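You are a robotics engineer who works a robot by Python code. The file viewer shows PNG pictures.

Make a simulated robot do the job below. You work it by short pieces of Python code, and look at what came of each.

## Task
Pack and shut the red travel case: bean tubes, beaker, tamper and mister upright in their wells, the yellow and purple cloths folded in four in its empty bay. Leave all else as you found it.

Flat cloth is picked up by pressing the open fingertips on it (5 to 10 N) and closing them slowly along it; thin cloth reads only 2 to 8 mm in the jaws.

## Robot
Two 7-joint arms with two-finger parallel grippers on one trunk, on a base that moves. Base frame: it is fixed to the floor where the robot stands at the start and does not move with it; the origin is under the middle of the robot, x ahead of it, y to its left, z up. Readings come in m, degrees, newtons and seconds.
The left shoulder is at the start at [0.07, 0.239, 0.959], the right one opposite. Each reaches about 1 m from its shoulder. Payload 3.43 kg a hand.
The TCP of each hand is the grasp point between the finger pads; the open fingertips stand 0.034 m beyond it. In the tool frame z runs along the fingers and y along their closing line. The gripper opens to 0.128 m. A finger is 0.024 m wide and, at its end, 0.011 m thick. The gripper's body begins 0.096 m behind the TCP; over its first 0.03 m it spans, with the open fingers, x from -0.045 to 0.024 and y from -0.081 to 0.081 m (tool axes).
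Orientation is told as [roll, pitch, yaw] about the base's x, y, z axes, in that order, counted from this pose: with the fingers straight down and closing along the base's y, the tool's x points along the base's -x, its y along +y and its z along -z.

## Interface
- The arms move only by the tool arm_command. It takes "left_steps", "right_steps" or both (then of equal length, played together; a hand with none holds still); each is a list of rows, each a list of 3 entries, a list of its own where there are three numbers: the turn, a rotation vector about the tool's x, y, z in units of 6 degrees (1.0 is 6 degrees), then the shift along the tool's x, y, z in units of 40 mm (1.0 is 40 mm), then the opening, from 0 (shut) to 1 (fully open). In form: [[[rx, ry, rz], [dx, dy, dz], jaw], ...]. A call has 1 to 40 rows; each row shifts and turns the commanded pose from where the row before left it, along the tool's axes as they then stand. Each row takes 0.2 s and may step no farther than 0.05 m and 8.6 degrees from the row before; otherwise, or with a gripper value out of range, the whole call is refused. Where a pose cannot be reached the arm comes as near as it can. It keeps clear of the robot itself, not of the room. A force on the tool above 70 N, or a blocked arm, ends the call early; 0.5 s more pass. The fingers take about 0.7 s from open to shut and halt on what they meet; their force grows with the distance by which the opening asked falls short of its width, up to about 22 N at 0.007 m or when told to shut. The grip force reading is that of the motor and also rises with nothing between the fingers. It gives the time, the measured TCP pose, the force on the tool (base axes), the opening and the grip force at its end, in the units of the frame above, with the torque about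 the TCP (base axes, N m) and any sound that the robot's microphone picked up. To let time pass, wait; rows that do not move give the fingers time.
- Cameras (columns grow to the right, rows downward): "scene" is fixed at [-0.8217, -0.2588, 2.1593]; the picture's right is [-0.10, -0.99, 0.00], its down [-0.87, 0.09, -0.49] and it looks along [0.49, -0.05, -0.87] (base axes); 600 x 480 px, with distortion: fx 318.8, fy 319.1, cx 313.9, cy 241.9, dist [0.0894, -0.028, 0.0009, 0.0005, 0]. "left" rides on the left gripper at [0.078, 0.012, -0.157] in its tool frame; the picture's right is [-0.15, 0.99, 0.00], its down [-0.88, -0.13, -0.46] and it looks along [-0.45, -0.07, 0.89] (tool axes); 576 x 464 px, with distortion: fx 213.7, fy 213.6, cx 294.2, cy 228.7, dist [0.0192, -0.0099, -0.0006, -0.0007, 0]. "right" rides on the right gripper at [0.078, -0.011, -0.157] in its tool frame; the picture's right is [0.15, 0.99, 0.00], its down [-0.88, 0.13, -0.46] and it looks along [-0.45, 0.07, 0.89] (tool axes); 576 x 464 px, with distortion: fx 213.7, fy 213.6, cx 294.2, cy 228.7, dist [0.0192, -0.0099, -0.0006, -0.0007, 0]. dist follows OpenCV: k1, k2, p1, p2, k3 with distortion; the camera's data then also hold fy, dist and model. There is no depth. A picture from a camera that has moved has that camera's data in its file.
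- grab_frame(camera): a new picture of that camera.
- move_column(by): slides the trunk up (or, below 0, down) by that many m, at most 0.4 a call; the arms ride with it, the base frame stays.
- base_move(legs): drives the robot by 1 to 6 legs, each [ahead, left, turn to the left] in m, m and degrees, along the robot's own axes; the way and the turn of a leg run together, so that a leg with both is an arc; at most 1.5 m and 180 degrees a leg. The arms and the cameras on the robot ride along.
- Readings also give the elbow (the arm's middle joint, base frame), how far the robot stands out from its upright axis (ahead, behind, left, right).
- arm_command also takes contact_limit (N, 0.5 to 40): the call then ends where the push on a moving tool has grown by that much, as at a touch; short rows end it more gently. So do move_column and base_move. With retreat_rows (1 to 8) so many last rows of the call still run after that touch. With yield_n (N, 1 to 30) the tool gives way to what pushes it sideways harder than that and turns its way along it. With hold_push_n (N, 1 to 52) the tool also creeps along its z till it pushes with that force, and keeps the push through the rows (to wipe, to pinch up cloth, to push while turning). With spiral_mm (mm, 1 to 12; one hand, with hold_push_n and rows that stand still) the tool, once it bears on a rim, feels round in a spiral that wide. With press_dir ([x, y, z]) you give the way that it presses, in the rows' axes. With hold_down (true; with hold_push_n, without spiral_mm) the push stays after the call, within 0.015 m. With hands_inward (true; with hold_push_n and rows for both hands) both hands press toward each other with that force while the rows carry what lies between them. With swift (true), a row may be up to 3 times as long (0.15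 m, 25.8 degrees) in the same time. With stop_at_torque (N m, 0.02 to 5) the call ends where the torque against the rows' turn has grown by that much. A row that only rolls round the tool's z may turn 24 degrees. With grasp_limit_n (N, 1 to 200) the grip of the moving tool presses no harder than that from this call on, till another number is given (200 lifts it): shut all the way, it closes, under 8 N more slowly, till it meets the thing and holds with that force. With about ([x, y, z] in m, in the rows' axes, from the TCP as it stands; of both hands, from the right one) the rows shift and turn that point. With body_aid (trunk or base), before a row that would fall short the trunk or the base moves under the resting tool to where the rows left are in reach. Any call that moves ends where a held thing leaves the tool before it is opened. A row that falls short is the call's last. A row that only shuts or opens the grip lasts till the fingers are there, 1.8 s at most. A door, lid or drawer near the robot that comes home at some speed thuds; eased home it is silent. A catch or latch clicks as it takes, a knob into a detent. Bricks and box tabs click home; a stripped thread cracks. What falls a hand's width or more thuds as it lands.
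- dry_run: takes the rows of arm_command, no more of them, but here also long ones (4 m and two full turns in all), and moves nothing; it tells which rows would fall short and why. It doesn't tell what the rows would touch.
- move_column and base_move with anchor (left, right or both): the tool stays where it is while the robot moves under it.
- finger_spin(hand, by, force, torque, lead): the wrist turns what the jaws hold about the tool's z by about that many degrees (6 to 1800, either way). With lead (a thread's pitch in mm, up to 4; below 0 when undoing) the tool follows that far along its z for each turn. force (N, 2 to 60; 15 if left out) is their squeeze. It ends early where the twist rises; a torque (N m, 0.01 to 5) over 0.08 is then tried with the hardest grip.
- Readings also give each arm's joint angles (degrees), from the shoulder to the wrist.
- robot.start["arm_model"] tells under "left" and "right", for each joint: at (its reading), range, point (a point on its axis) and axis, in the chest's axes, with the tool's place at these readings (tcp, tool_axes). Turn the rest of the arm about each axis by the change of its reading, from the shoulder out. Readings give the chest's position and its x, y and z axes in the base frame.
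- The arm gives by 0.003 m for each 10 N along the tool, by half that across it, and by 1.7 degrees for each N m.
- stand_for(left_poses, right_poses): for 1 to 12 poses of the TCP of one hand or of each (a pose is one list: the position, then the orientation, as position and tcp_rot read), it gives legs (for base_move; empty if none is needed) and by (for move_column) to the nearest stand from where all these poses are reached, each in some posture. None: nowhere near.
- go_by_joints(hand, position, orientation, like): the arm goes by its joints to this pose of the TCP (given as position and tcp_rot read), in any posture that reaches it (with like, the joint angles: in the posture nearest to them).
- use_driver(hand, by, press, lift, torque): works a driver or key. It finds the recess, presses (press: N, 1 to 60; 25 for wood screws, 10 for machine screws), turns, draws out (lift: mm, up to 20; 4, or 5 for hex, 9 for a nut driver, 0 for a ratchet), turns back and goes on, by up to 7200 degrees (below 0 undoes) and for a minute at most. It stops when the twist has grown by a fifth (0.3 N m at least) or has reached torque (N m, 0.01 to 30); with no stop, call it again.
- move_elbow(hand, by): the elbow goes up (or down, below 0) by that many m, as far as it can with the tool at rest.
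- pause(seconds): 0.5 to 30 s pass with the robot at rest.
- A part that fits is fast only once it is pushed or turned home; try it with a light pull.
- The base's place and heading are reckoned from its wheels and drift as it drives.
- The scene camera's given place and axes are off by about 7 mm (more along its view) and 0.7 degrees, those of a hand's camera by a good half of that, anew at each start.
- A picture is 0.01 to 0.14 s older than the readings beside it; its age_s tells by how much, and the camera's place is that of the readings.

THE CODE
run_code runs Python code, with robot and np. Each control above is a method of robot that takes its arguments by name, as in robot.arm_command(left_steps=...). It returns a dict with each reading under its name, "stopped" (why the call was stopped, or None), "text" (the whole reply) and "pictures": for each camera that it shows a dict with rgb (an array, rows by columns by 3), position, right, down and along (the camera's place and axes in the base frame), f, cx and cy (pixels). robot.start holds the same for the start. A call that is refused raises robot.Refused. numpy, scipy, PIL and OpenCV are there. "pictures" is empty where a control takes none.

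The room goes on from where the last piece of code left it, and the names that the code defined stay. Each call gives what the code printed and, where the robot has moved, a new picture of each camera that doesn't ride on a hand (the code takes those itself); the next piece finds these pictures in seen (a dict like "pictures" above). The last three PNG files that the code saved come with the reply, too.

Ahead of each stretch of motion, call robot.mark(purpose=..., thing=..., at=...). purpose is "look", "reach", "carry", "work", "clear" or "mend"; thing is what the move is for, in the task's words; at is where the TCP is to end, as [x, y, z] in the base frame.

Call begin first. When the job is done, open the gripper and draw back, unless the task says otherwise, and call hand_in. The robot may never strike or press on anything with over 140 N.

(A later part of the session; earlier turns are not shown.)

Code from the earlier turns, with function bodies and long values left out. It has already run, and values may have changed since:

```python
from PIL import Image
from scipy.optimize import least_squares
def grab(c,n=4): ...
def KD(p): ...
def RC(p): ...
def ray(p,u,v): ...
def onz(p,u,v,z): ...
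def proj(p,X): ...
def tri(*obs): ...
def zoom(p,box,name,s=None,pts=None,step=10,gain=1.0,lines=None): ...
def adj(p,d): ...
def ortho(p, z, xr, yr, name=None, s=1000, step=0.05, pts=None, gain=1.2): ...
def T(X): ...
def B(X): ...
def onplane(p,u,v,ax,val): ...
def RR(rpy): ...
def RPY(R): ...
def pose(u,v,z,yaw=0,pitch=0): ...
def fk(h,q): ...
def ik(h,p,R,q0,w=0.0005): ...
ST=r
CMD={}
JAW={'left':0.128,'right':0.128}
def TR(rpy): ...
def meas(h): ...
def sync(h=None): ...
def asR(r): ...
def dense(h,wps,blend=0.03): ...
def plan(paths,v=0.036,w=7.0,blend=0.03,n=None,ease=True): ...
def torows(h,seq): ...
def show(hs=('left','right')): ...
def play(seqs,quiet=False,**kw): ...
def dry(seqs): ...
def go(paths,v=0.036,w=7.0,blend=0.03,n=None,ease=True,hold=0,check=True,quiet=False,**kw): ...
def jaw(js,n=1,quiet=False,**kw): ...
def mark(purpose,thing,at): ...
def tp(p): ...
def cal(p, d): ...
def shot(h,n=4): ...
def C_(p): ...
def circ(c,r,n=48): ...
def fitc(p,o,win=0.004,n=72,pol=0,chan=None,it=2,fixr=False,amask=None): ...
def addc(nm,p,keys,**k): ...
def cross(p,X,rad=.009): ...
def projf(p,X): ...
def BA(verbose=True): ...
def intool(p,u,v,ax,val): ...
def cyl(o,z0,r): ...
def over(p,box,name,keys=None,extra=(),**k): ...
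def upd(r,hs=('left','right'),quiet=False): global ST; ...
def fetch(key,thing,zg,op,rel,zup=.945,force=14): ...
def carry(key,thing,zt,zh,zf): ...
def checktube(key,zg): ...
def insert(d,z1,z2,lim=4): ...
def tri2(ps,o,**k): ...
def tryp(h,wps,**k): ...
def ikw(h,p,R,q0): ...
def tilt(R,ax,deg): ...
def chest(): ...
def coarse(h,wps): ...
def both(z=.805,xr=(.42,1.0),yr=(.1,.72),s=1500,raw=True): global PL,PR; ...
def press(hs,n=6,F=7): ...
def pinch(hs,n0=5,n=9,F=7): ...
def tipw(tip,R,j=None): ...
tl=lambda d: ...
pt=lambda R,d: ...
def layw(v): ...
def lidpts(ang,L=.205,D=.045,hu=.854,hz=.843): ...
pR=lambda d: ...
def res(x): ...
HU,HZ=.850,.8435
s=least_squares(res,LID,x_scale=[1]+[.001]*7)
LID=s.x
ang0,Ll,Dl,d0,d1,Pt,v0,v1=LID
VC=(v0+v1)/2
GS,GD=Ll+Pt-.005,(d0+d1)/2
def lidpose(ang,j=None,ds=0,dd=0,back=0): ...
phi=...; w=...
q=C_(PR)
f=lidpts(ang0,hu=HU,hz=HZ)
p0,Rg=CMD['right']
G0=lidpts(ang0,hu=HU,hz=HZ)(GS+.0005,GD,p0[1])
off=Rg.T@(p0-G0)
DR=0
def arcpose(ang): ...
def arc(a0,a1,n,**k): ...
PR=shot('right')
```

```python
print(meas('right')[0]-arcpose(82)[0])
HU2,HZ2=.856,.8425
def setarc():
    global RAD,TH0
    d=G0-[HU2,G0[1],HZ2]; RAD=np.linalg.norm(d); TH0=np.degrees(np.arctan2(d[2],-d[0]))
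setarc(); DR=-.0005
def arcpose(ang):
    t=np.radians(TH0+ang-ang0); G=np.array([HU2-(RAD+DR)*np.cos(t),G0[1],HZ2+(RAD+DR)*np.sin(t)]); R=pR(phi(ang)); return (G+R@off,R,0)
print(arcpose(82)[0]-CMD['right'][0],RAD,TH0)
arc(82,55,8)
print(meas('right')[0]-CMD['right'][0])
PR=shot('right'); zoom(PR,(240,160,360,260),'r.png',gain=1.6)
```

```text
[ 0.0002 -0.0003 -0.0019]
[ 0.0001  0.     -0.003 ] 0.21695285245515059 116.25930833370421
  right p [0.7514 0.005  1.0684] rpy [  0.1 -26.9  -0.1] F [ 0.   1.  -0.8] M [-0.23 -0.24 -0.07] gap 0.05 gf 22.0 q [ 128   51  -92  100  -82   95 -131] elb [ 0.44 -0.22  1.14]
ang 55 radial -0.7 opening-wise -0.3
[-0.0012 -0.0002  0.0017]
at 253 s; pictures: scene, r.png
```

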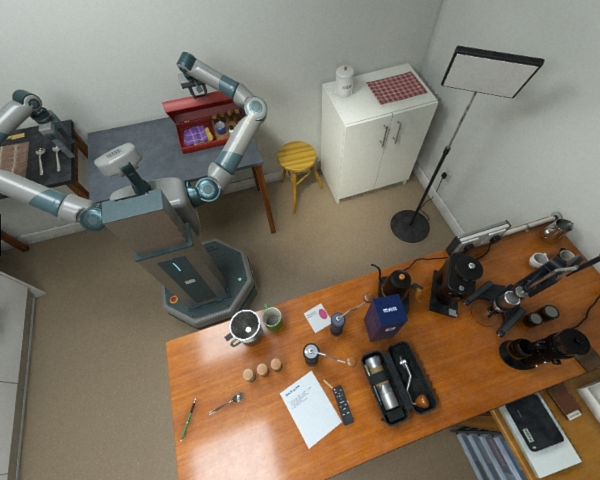

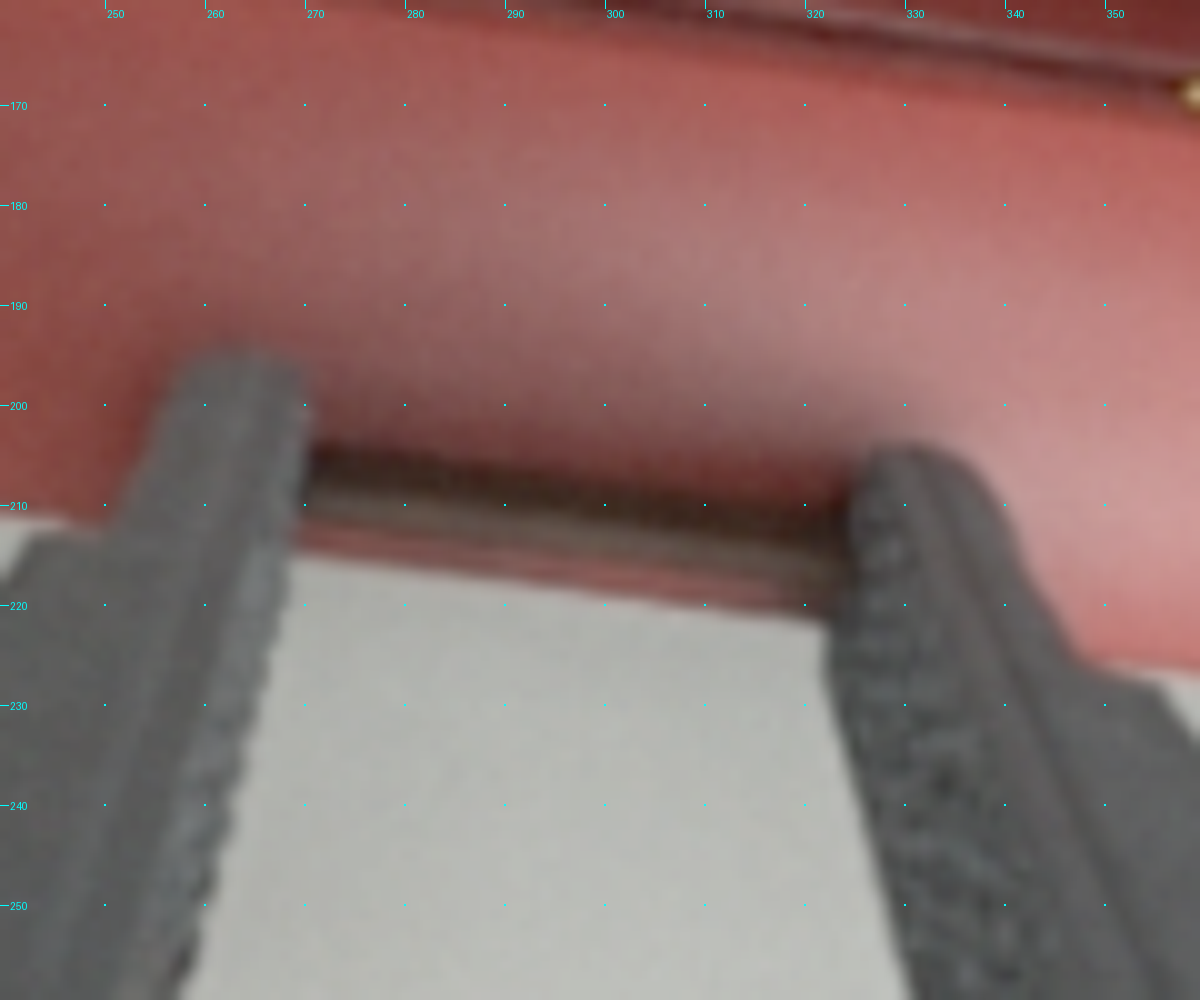

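```python
arc(55,30,8)
F=T(ST['right_force']); t=np.radians(TH0+30-ang0); fr=F@[-np.cos(t),0,np.sin(t)]
DR+=np.clip(fr+.8,-8,8)*.00028; print(DR)
arc(30,8,8)
PR=shot('right'); zoom(PR,(140,100,460,300),'r.png',gain=1.6)
S=grab('scene',6); zoom(S,(150,80,270,180),'s.png',gain=1.4)
```

```text
right p [0.6734 0.0051 1.0125] rpy [  0.1 -31.6  -0.1] F [-4.2  1.3  1.9] M [-0.15 -0.55 -0.04] gap 0.05 gf 21.8 q [ 129   62  -92  122  -85   92 -120] elb [ 0.39 -0.27  1.1 ]
OFF right [-0.0027 -0.0001  0.0035]
ang 30 radial 4.4 opening-wise -1.4
0.000968690816456979
  right p [0.6321 0.0052 0.9347] rpy [ -0.2 -34.1   0.1] F [-3.2  1.7 -2.3] M [-0.11 -0.39 -0.21] gap 0.0496 gf 21.5 q [ 124   68  -94  138  -93   87 -111] elb [ 0.36 -0.3   1.06]
ang 8 radial 2.2 opening-wise -3.3
at 257 s; pictures: scene, r.png, s.png
```

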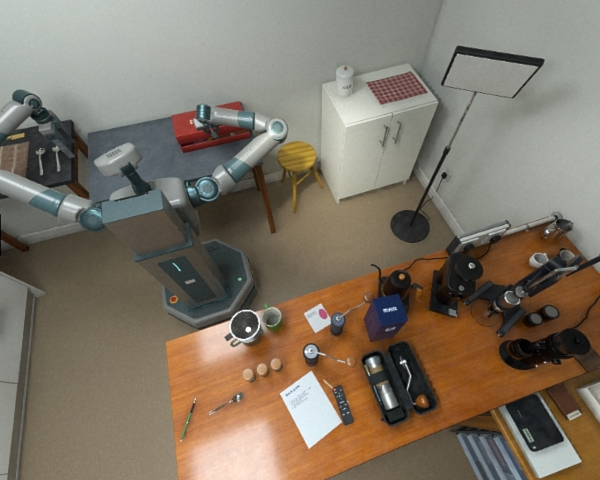

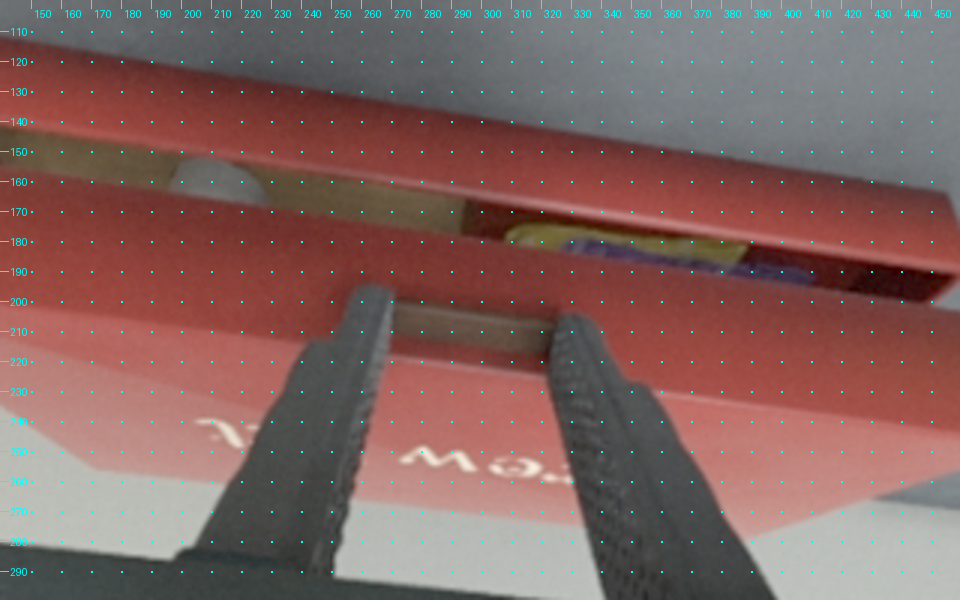

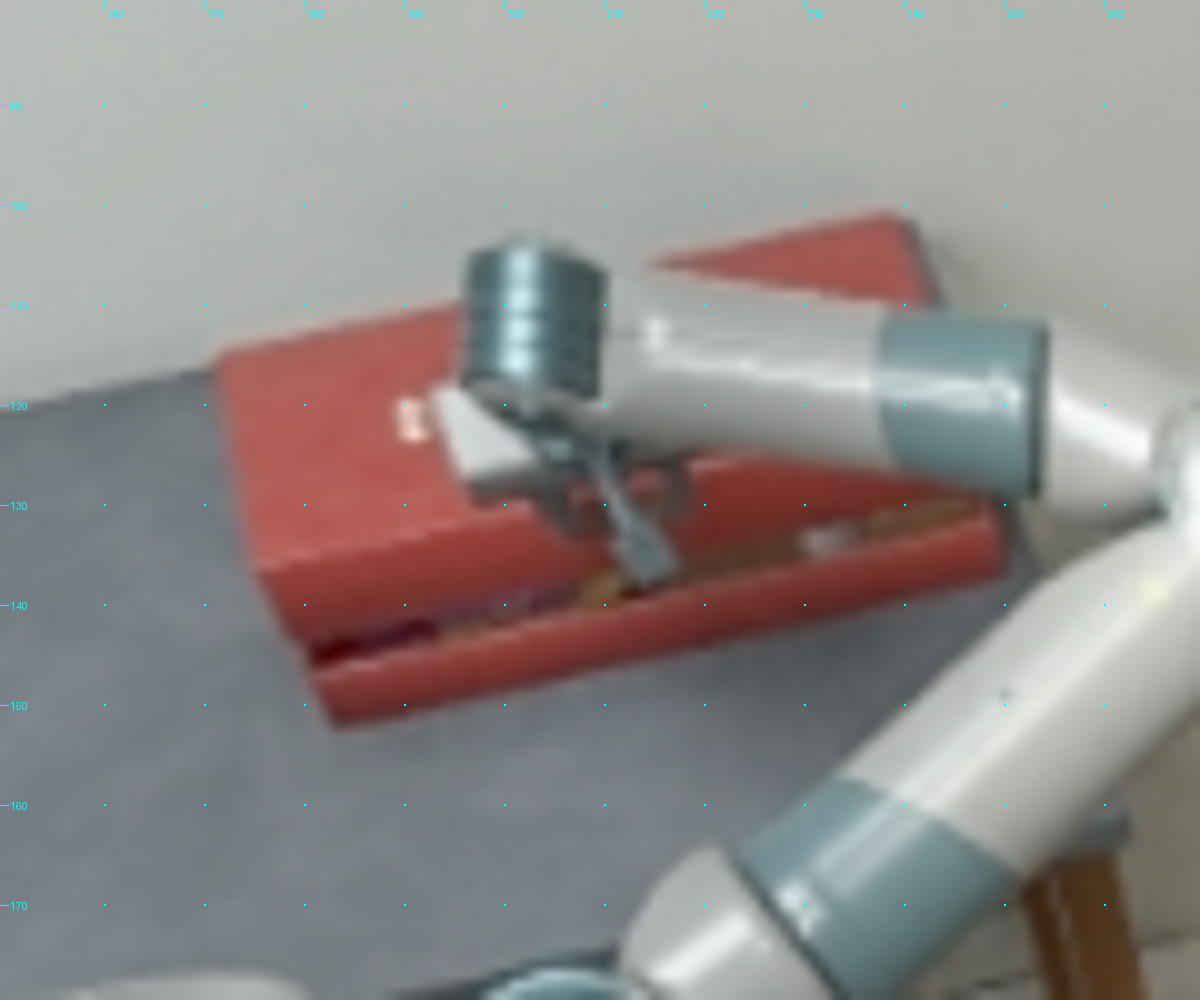

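```python
p,R=CMD['right']
seq=[(p+[-.0062*min(1,(i+1)/5),0,-.0055*(i+1)],R,0) for i in range(6)]
print(dry({'right':seq}))
r=play({'right':seq},contact_limit=10); print(r['text'][-300:])
PR=shot('right'); zoom(PR,(140,100,460,300),'r.png',gain=1.6)
S=grab('scene',6); zoom(S,(150,80,270,180),'s.png',gain=1.4)
```

```text
every row is in reach
STOP stopped in row 6 (right hand): the force on the tool changed by as much as was asked; the commanded pose now lies on the row's line, as far along as the tool got {'heard': 'thud'}
  right p [0.6272 0.0048 0.9176] rpy [  0.1 -34.2  -0.1] F [-0.9  1.8 -2.6] M [-0.08 -0.25  0.01] gap 0.0496 gf 21.9 q [ 122   70  -94  140  -95   86 -110] elb [ 0.36 -0.3   1.05]
 position: [0.0642, 0.3545, 0.9572]
chest axes: [[0.9756, 0.2197, -0.0029], [-0.2197, 0.9756, -0.0001], [0.0028, 0.0008, 1.0]]
heard: thud
stopped in row 6 (right hand): the force on the tool changed by as much as was asked; the commanded pose now lies on the row's line, as far along as the tool got
at 259 s; pictures: scene, r.png, s.png
```

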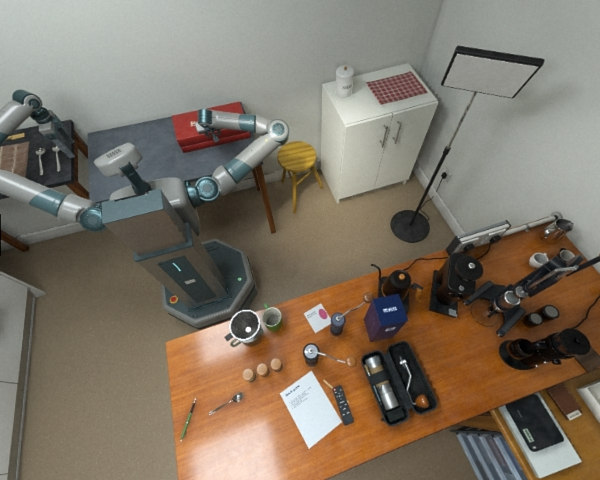

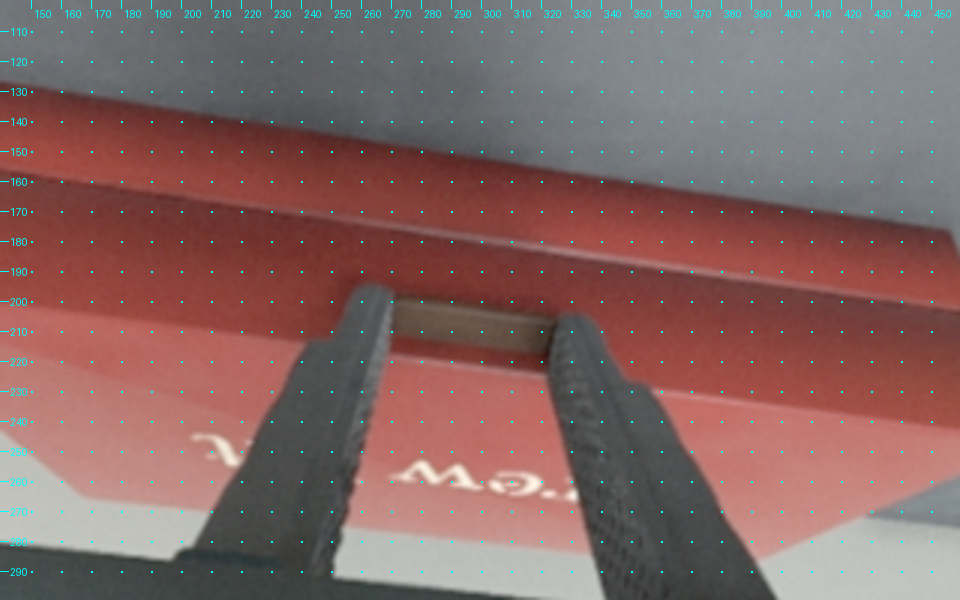

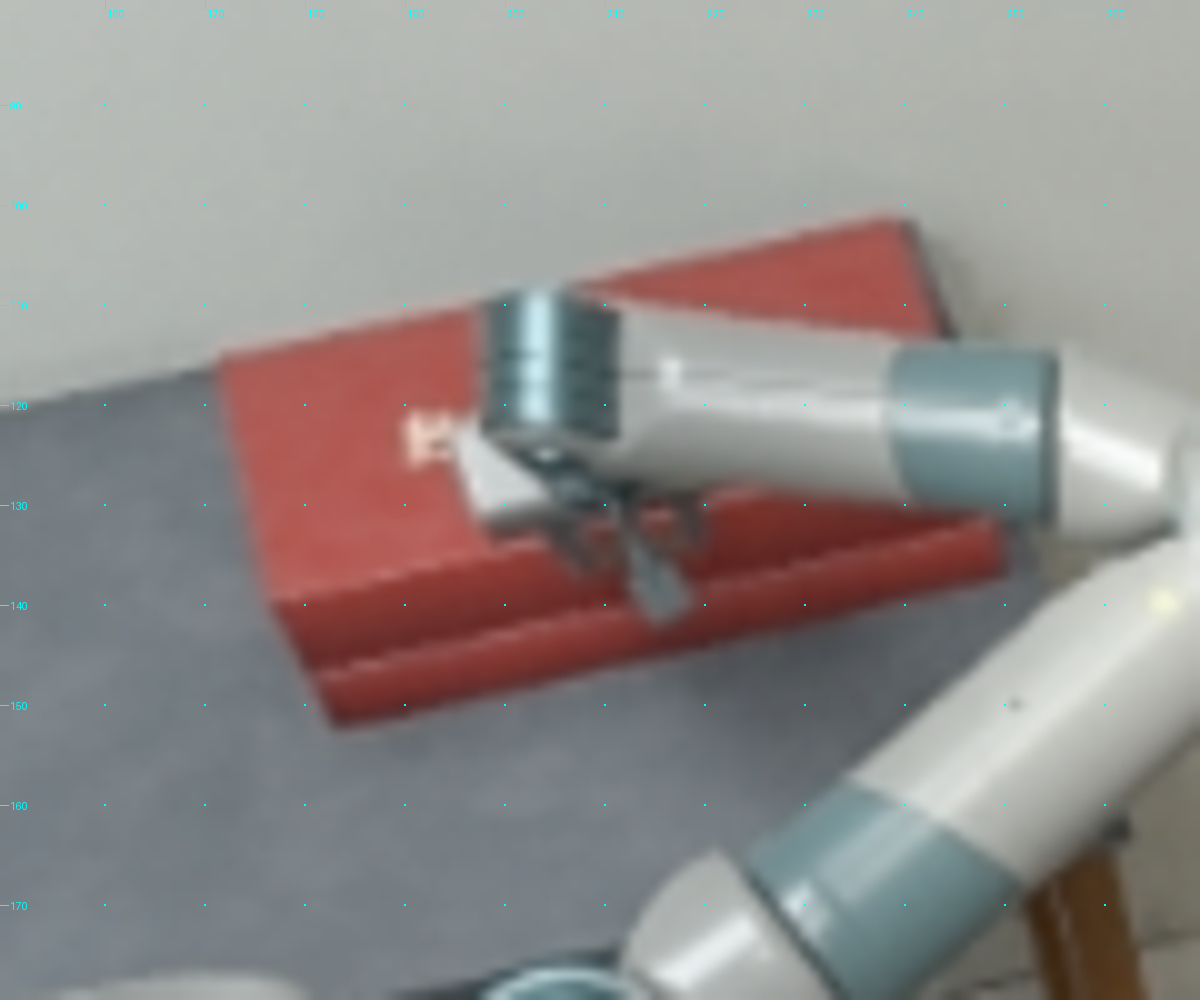

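```python
PR=shot('right',8); zoom(PR,(330,160,480,260),'r.png',gain=1.8); zoom(PR,(60,110,260,230),'r2.png',gain=1.8)
Image.fromarray(PR['rgb']).resize((1152,928),Image.LANCZOS).save('r3.png')
```

```text
at 259 s; pictures: r.png, r2.png, r3.png
```

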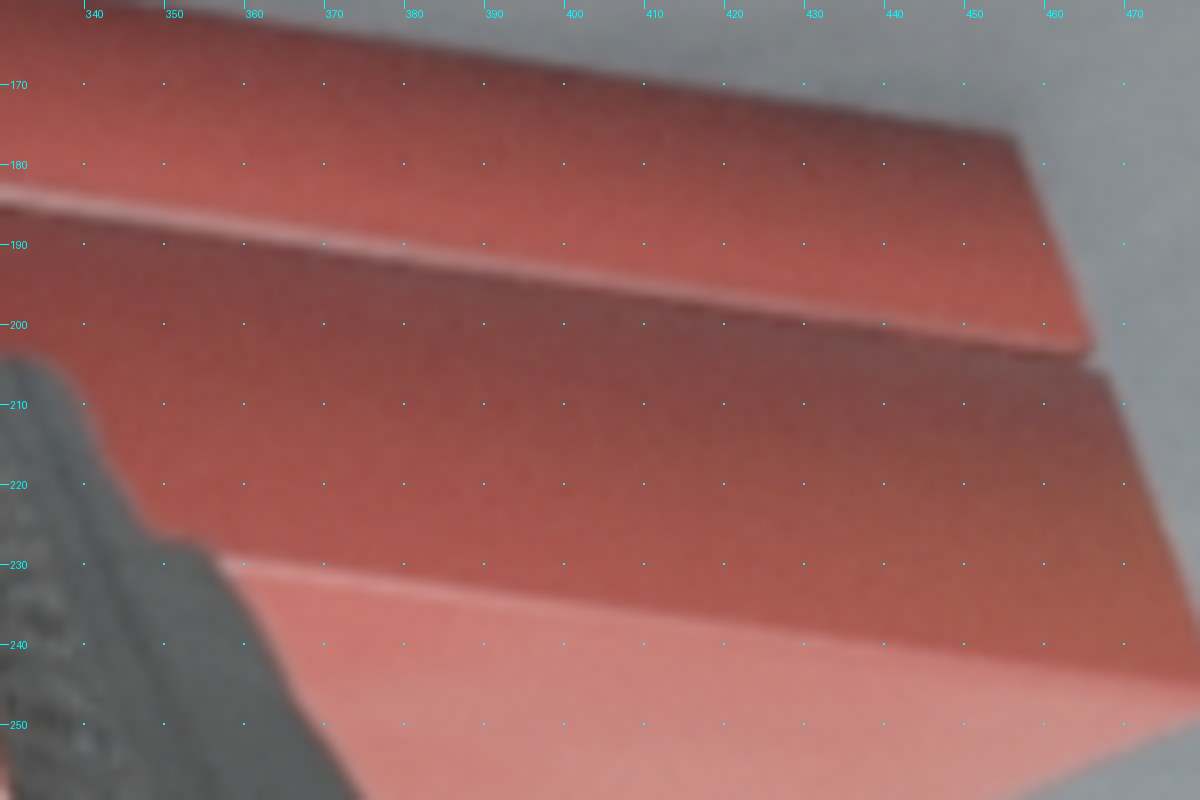

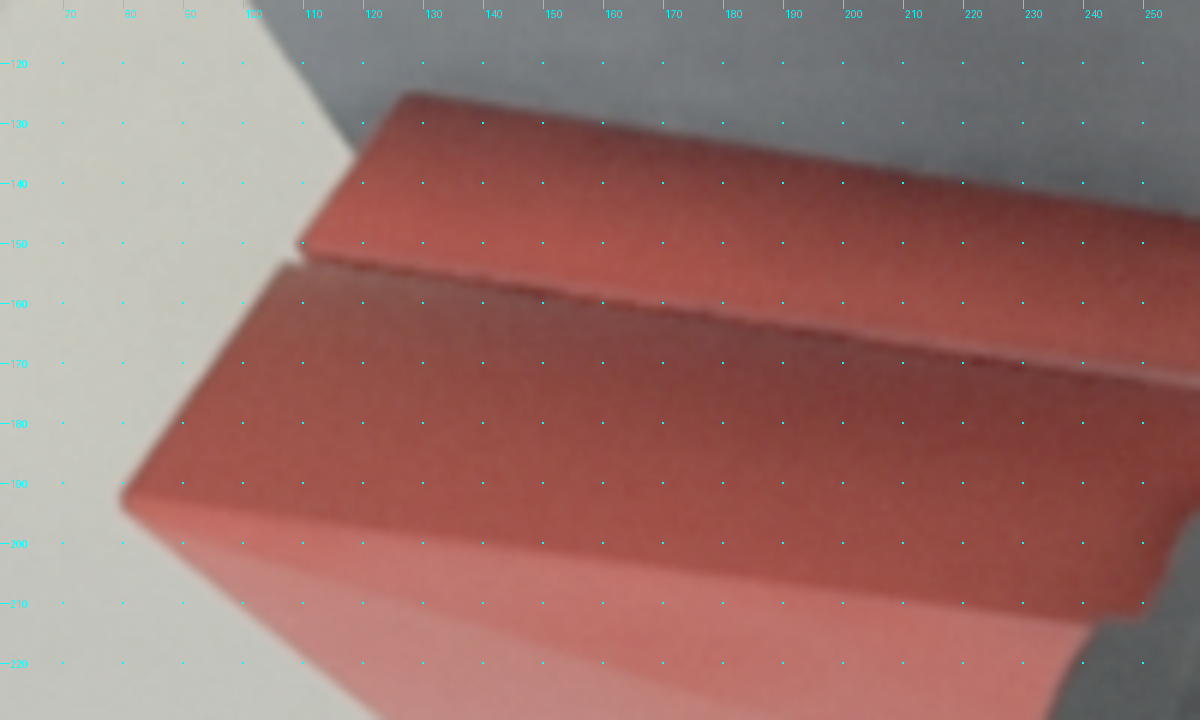

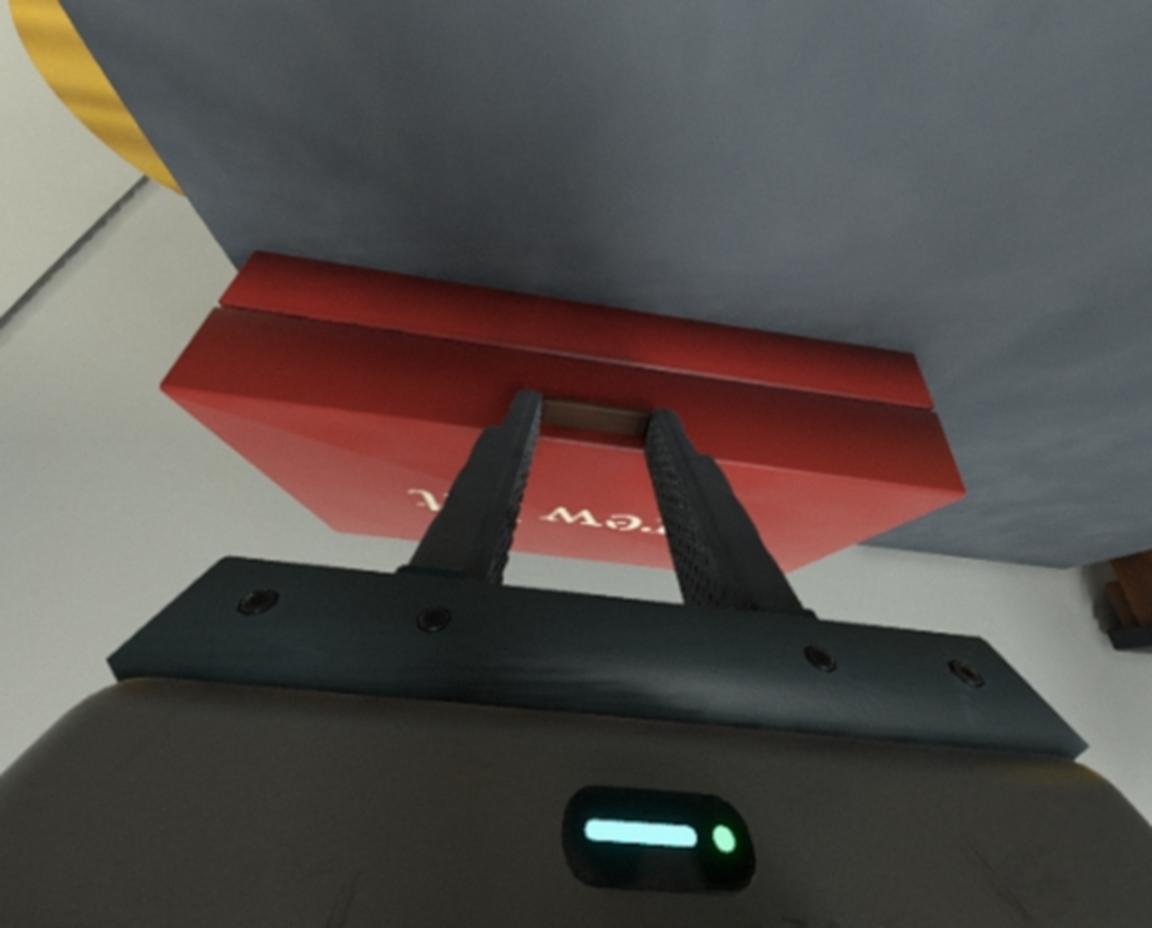

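```python
for k in range(6):
    p,R=CMD['right']; st=.004 if k==0 else .002
    rows=torows('right',[(p+[-.0003,0,-st/2],R,0),(p+[-.0005,0,-st],R,0)])
    r=robot.arm_command(right_steps=rows); upd(r,['right']); CMD['right']=(p+[-.0005,0,-st],R)
    if r['stopped'] or 'heard' in r or r['right_force'][2]>14: break
PR=shot('right',8); zoom(PR,(330,160,480,260),'r.png',gain=1.8); zoom(PR,(60,110,260,230),'r2.png',gain=1.8)
```

```text
right p [0.6266 0.0047 0.9159] rpy [  0.1 -34.6  -0.1] F [2.4 1.1 2.5] M [-0.17 -0.34  0.06] gap 0.0496 gf 22.6 q [ 122   70  -94  140  -96   86 -109] elb [ 0.36 -0.3   1.05]
  right p [0.6266 0.0047 0.9159] rpy [  0.1 -34.6  -0.1] F [ 2.2 -0.5  6.8] M [-0.29 -0.32 -0.04] gap 0.0496 gf 22.0 q [ 122   70  -94  140  -96   86 -109] elb [ 0.36 -0.3   1.05]
  right p [0.6265 0.0047 0.9159] rpy [  0.1 -34.8  -0.2] F [ 3.   0.6 11.2] M [-0.23 -0.37 -0.05] gap 0.0496 gf 21.5 q [ 122   70  -94  141  -96   86 -109] elb [ 0.36 -0.3   1.05]
  right p [0.6262 0.0047 0.9156] rpy [  0.2 -35.3  -0.2] F [ 5.1  0.2 15.1] M [-0.26 -0.55 -0.06] gap 0.05 gf 22.0 q [ 122   70  -94  141  -96   86 -109] elb [ 0.36 -0.3   1.05]
at 262 s; pictures: scene, r.png, r2.png
```

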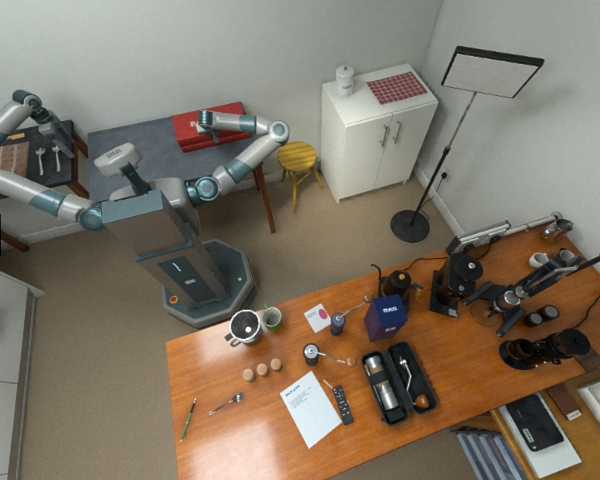

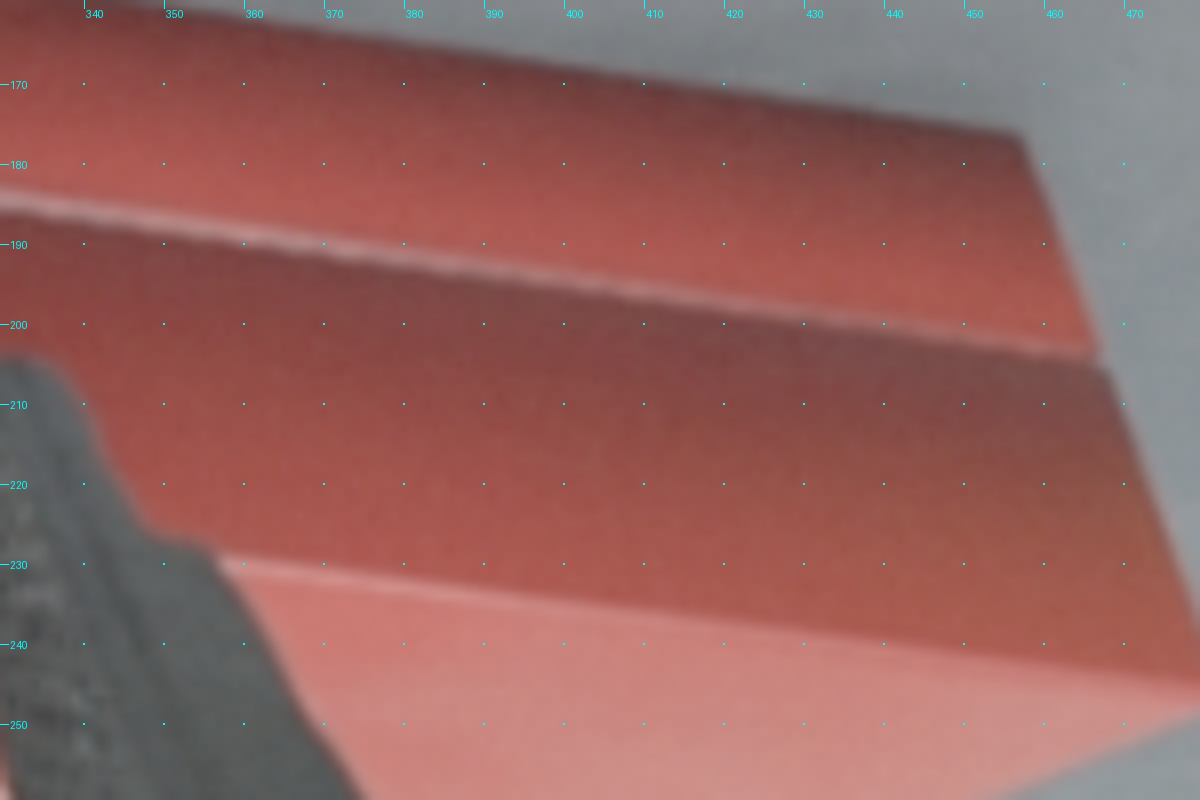

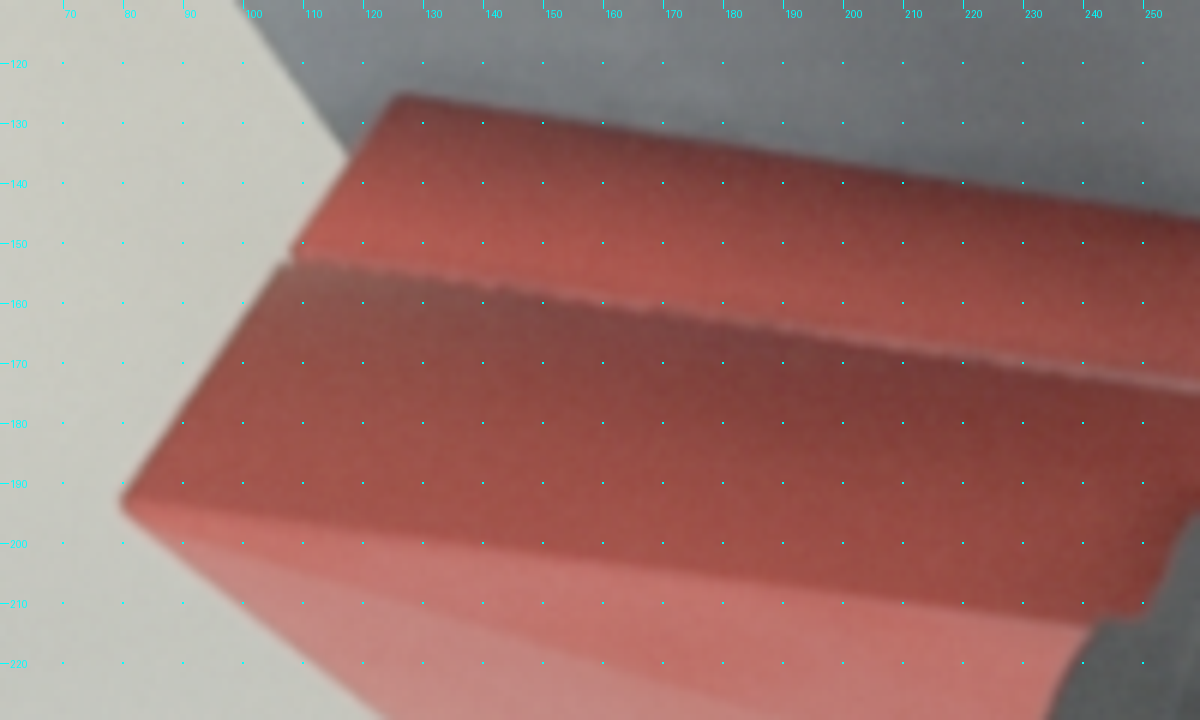

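```python
p,R=CMD['right']
mark('clear','red travel case lid',[.60,.0,1.04])
rows=torows('right',[(p+[.001,0,.004],R,0),(p+[.002,0,.0068],R,0),(p+[.002,0,.0068],R,.075)])
upd(robot.arm_command(right_steps=rows),['right']); sync('right'); JAW['right']=.075
p,R=CMD['right']
go({'right':[(p+[-.018,0,.03],pR(30),.08),([.60,-.01,1.04],pR(12),.128)]},v=.03,blend=.015)
PR=shot('right',8); Image.fromarray(PR['rgb']).resize((1152,928),Image.LANCZOS).save('r.png')
S=grab('scene',8); zoom(S,(20,60,290,220),'s.png',gain=1.3)
PL=shot('left',4); Image.fromarray(PL['rgb']).resize((1152,928),Image.LANCZOS).save('l.png')
```

```text
right p [0.6266 0.0045 0.9133] rpy [ -0.1 -34.1  -0.1] F [-3.1  0.2 -1. ] M [-0.   -0.1  -0.01] gap 0.0748 gf 0.1 q [ 122   70  -94  140  -96   87 -109] elb [ 0.36 -0.3   1.05]
  right p [ 0.5999 -0.0098  1.0406] rpy [  0.3 -12.1   0.4] F [-0.   0.4 -1.2] M [-0.06 -0.04 -0.02] gap 0.1278 gf 0.0 q [ 132   60  -89  115  -64  107 -122] elb [ 0.38 -0.27  1.12]
at 264 s; pictures: scene, r.png, s.png, l.png
```

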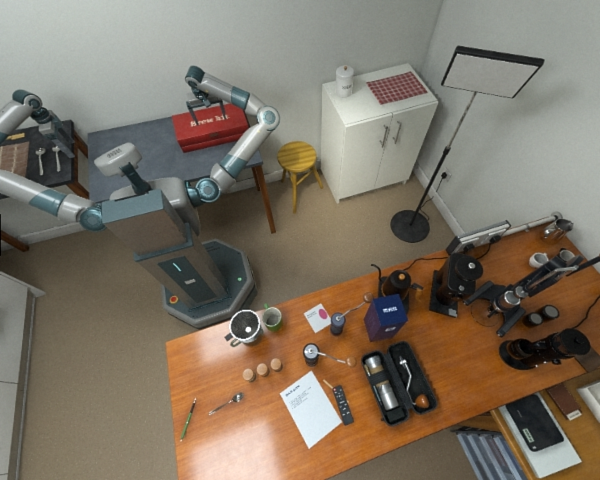

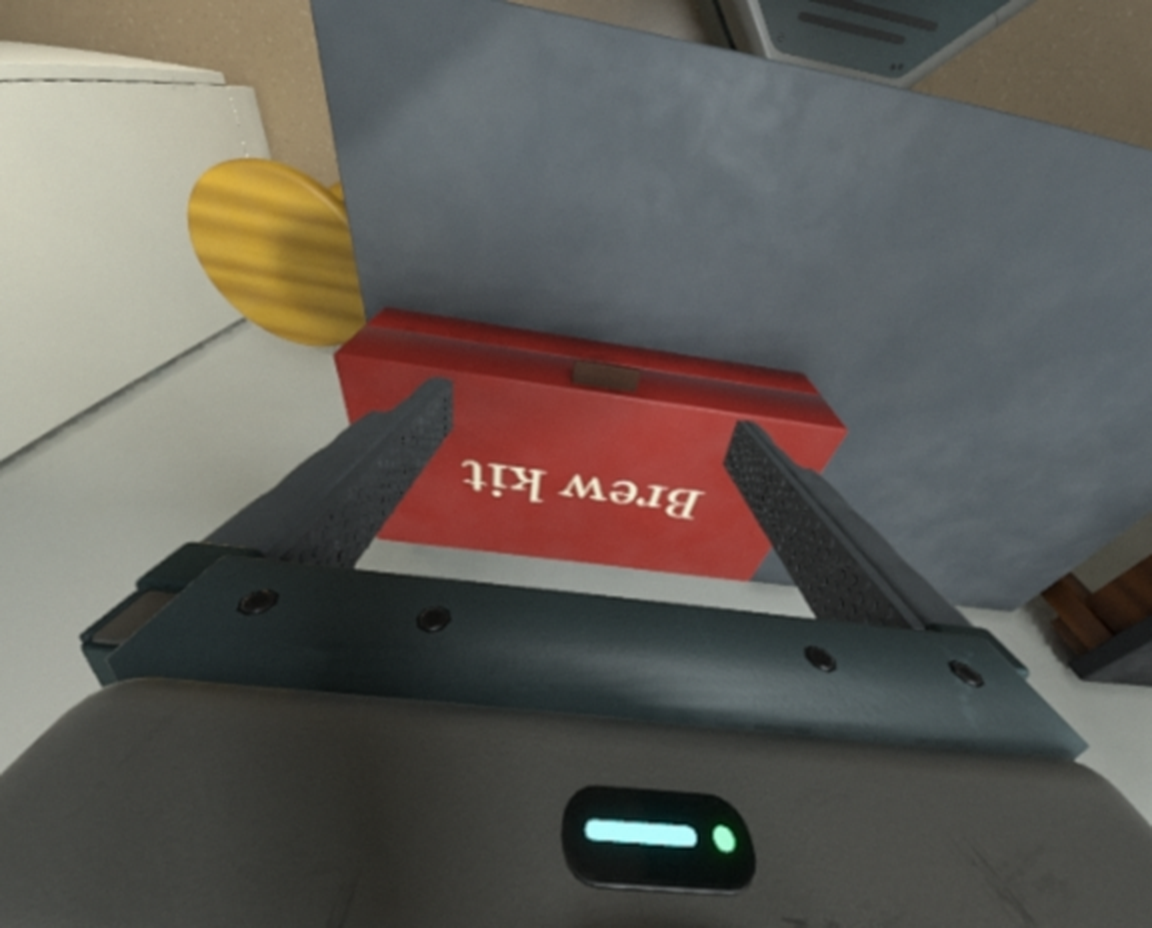

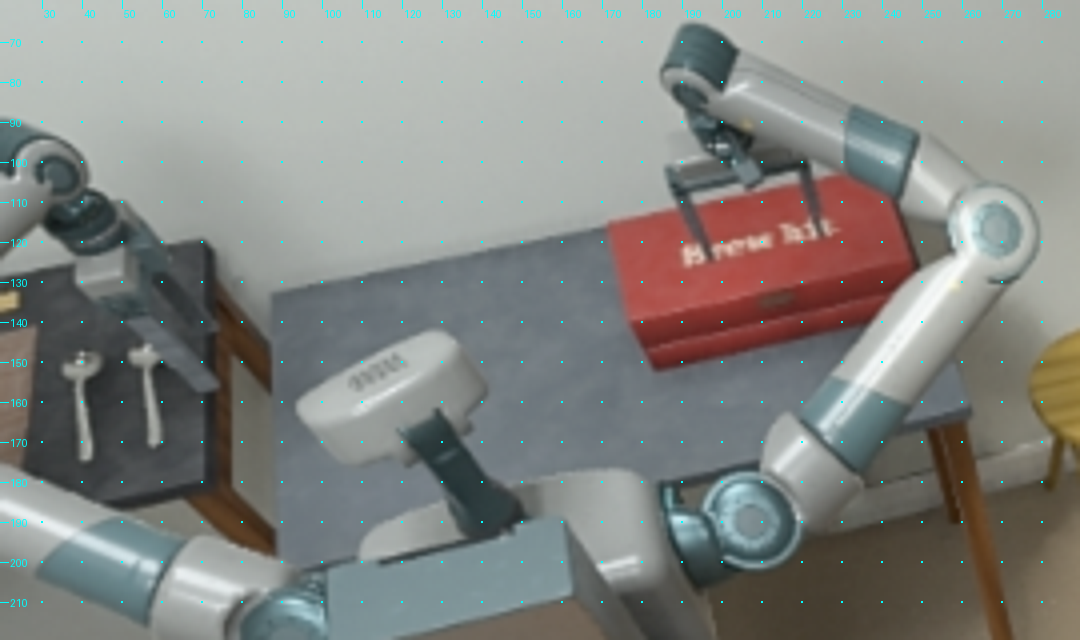

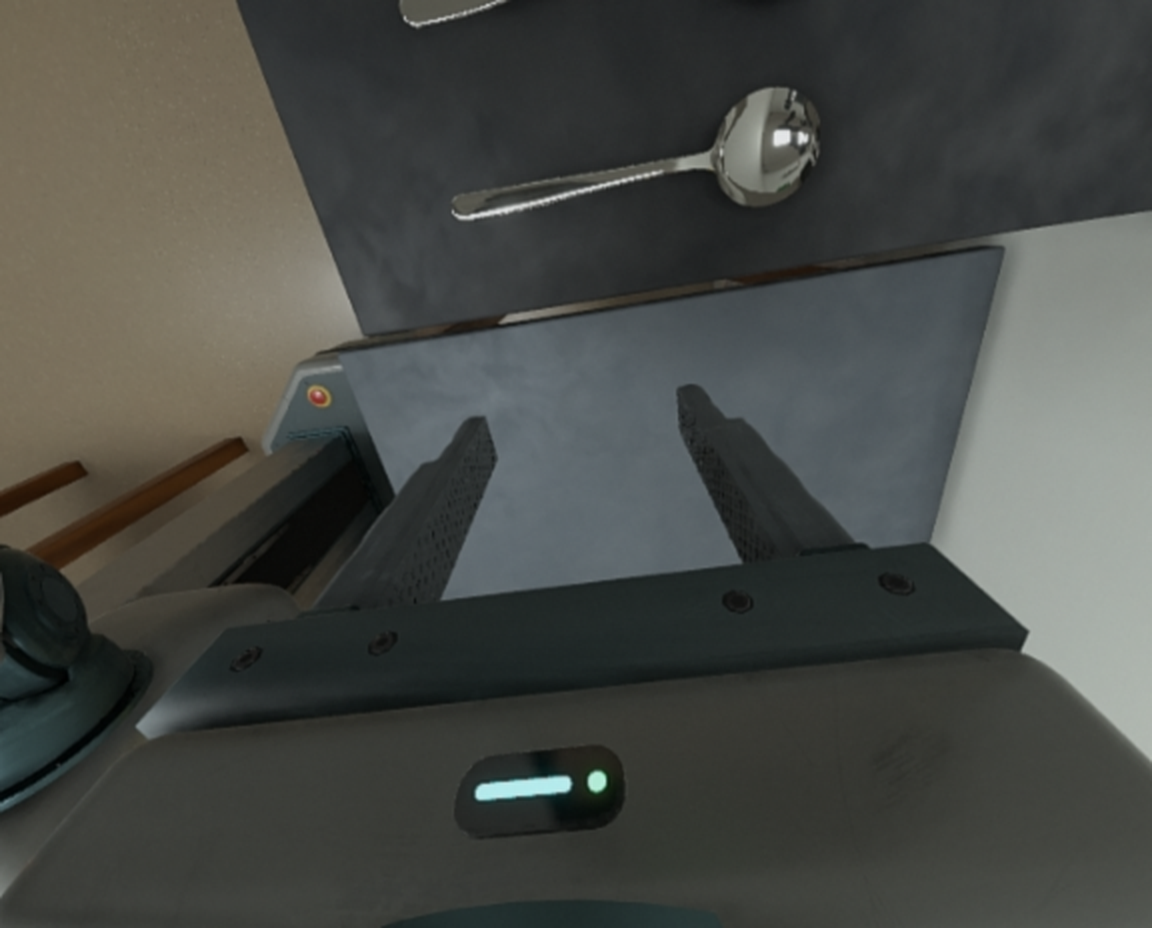

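```python
q=C_(PR)
print('front bottom corners',onz(q,192.5,154,.801),onz(q,402.5,187.3,.801))
print('lid top front L',onplane({**q,'position':B(q['position']),'right':B(q['right']),'down':B(q['down']),'along':B(q['along'])},423.3,214.8,1,.1965))
print('lid top back L',onplane({**q,'position':B(q['position']),'right':B(q['right']),'down':B(q['down']),'along':B(q['along'])},375.5,290,1,.1965))
print(onz(q,423.3,214.8,.894),onz(q,375.5,290,.894),onz(q,167,176.5,.894))
zoom(PR,(350,170,440,300),'r.png',gain=1.6); zoom(S,(160,100,260,165),'s.png',gain=1.4)
```

```text
front bottom corners [ 0.6573 -0.1904  0.801 ] [0.6577 0.1992 0.801 ]
lid top front L [0.6564 0.1965 0.8941]
lid top back L [0.8502 0.1965 0.8984]
[0.6565 0.1966 0.894 ] [0.8559 0.2    0.894 ] [ 0.6559 -0.1898  0.894 ]
at 264 s; pictures: r.png, s.png
```

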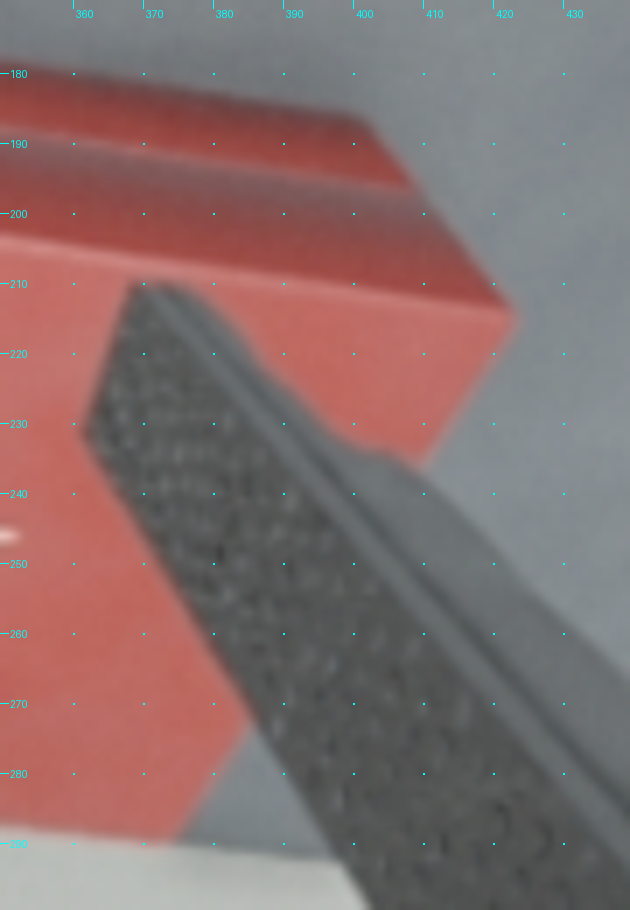

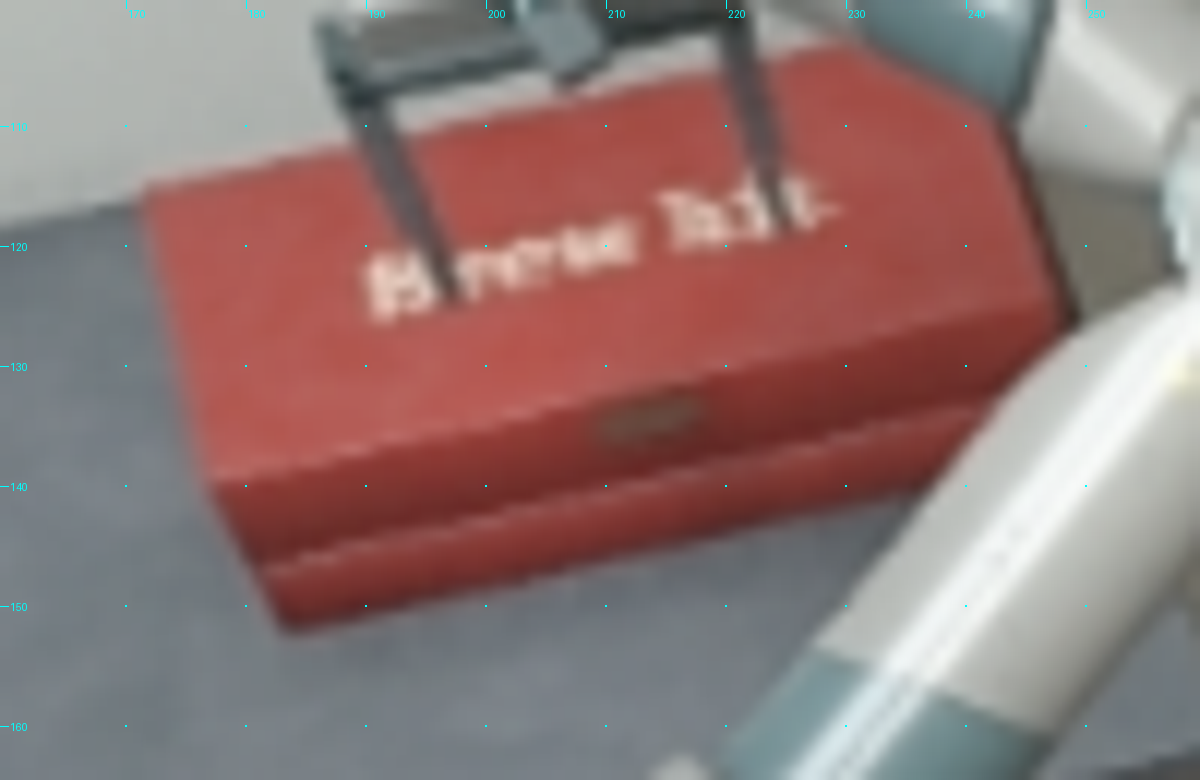

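Request:
hand_in()

```text
Handed in.
```

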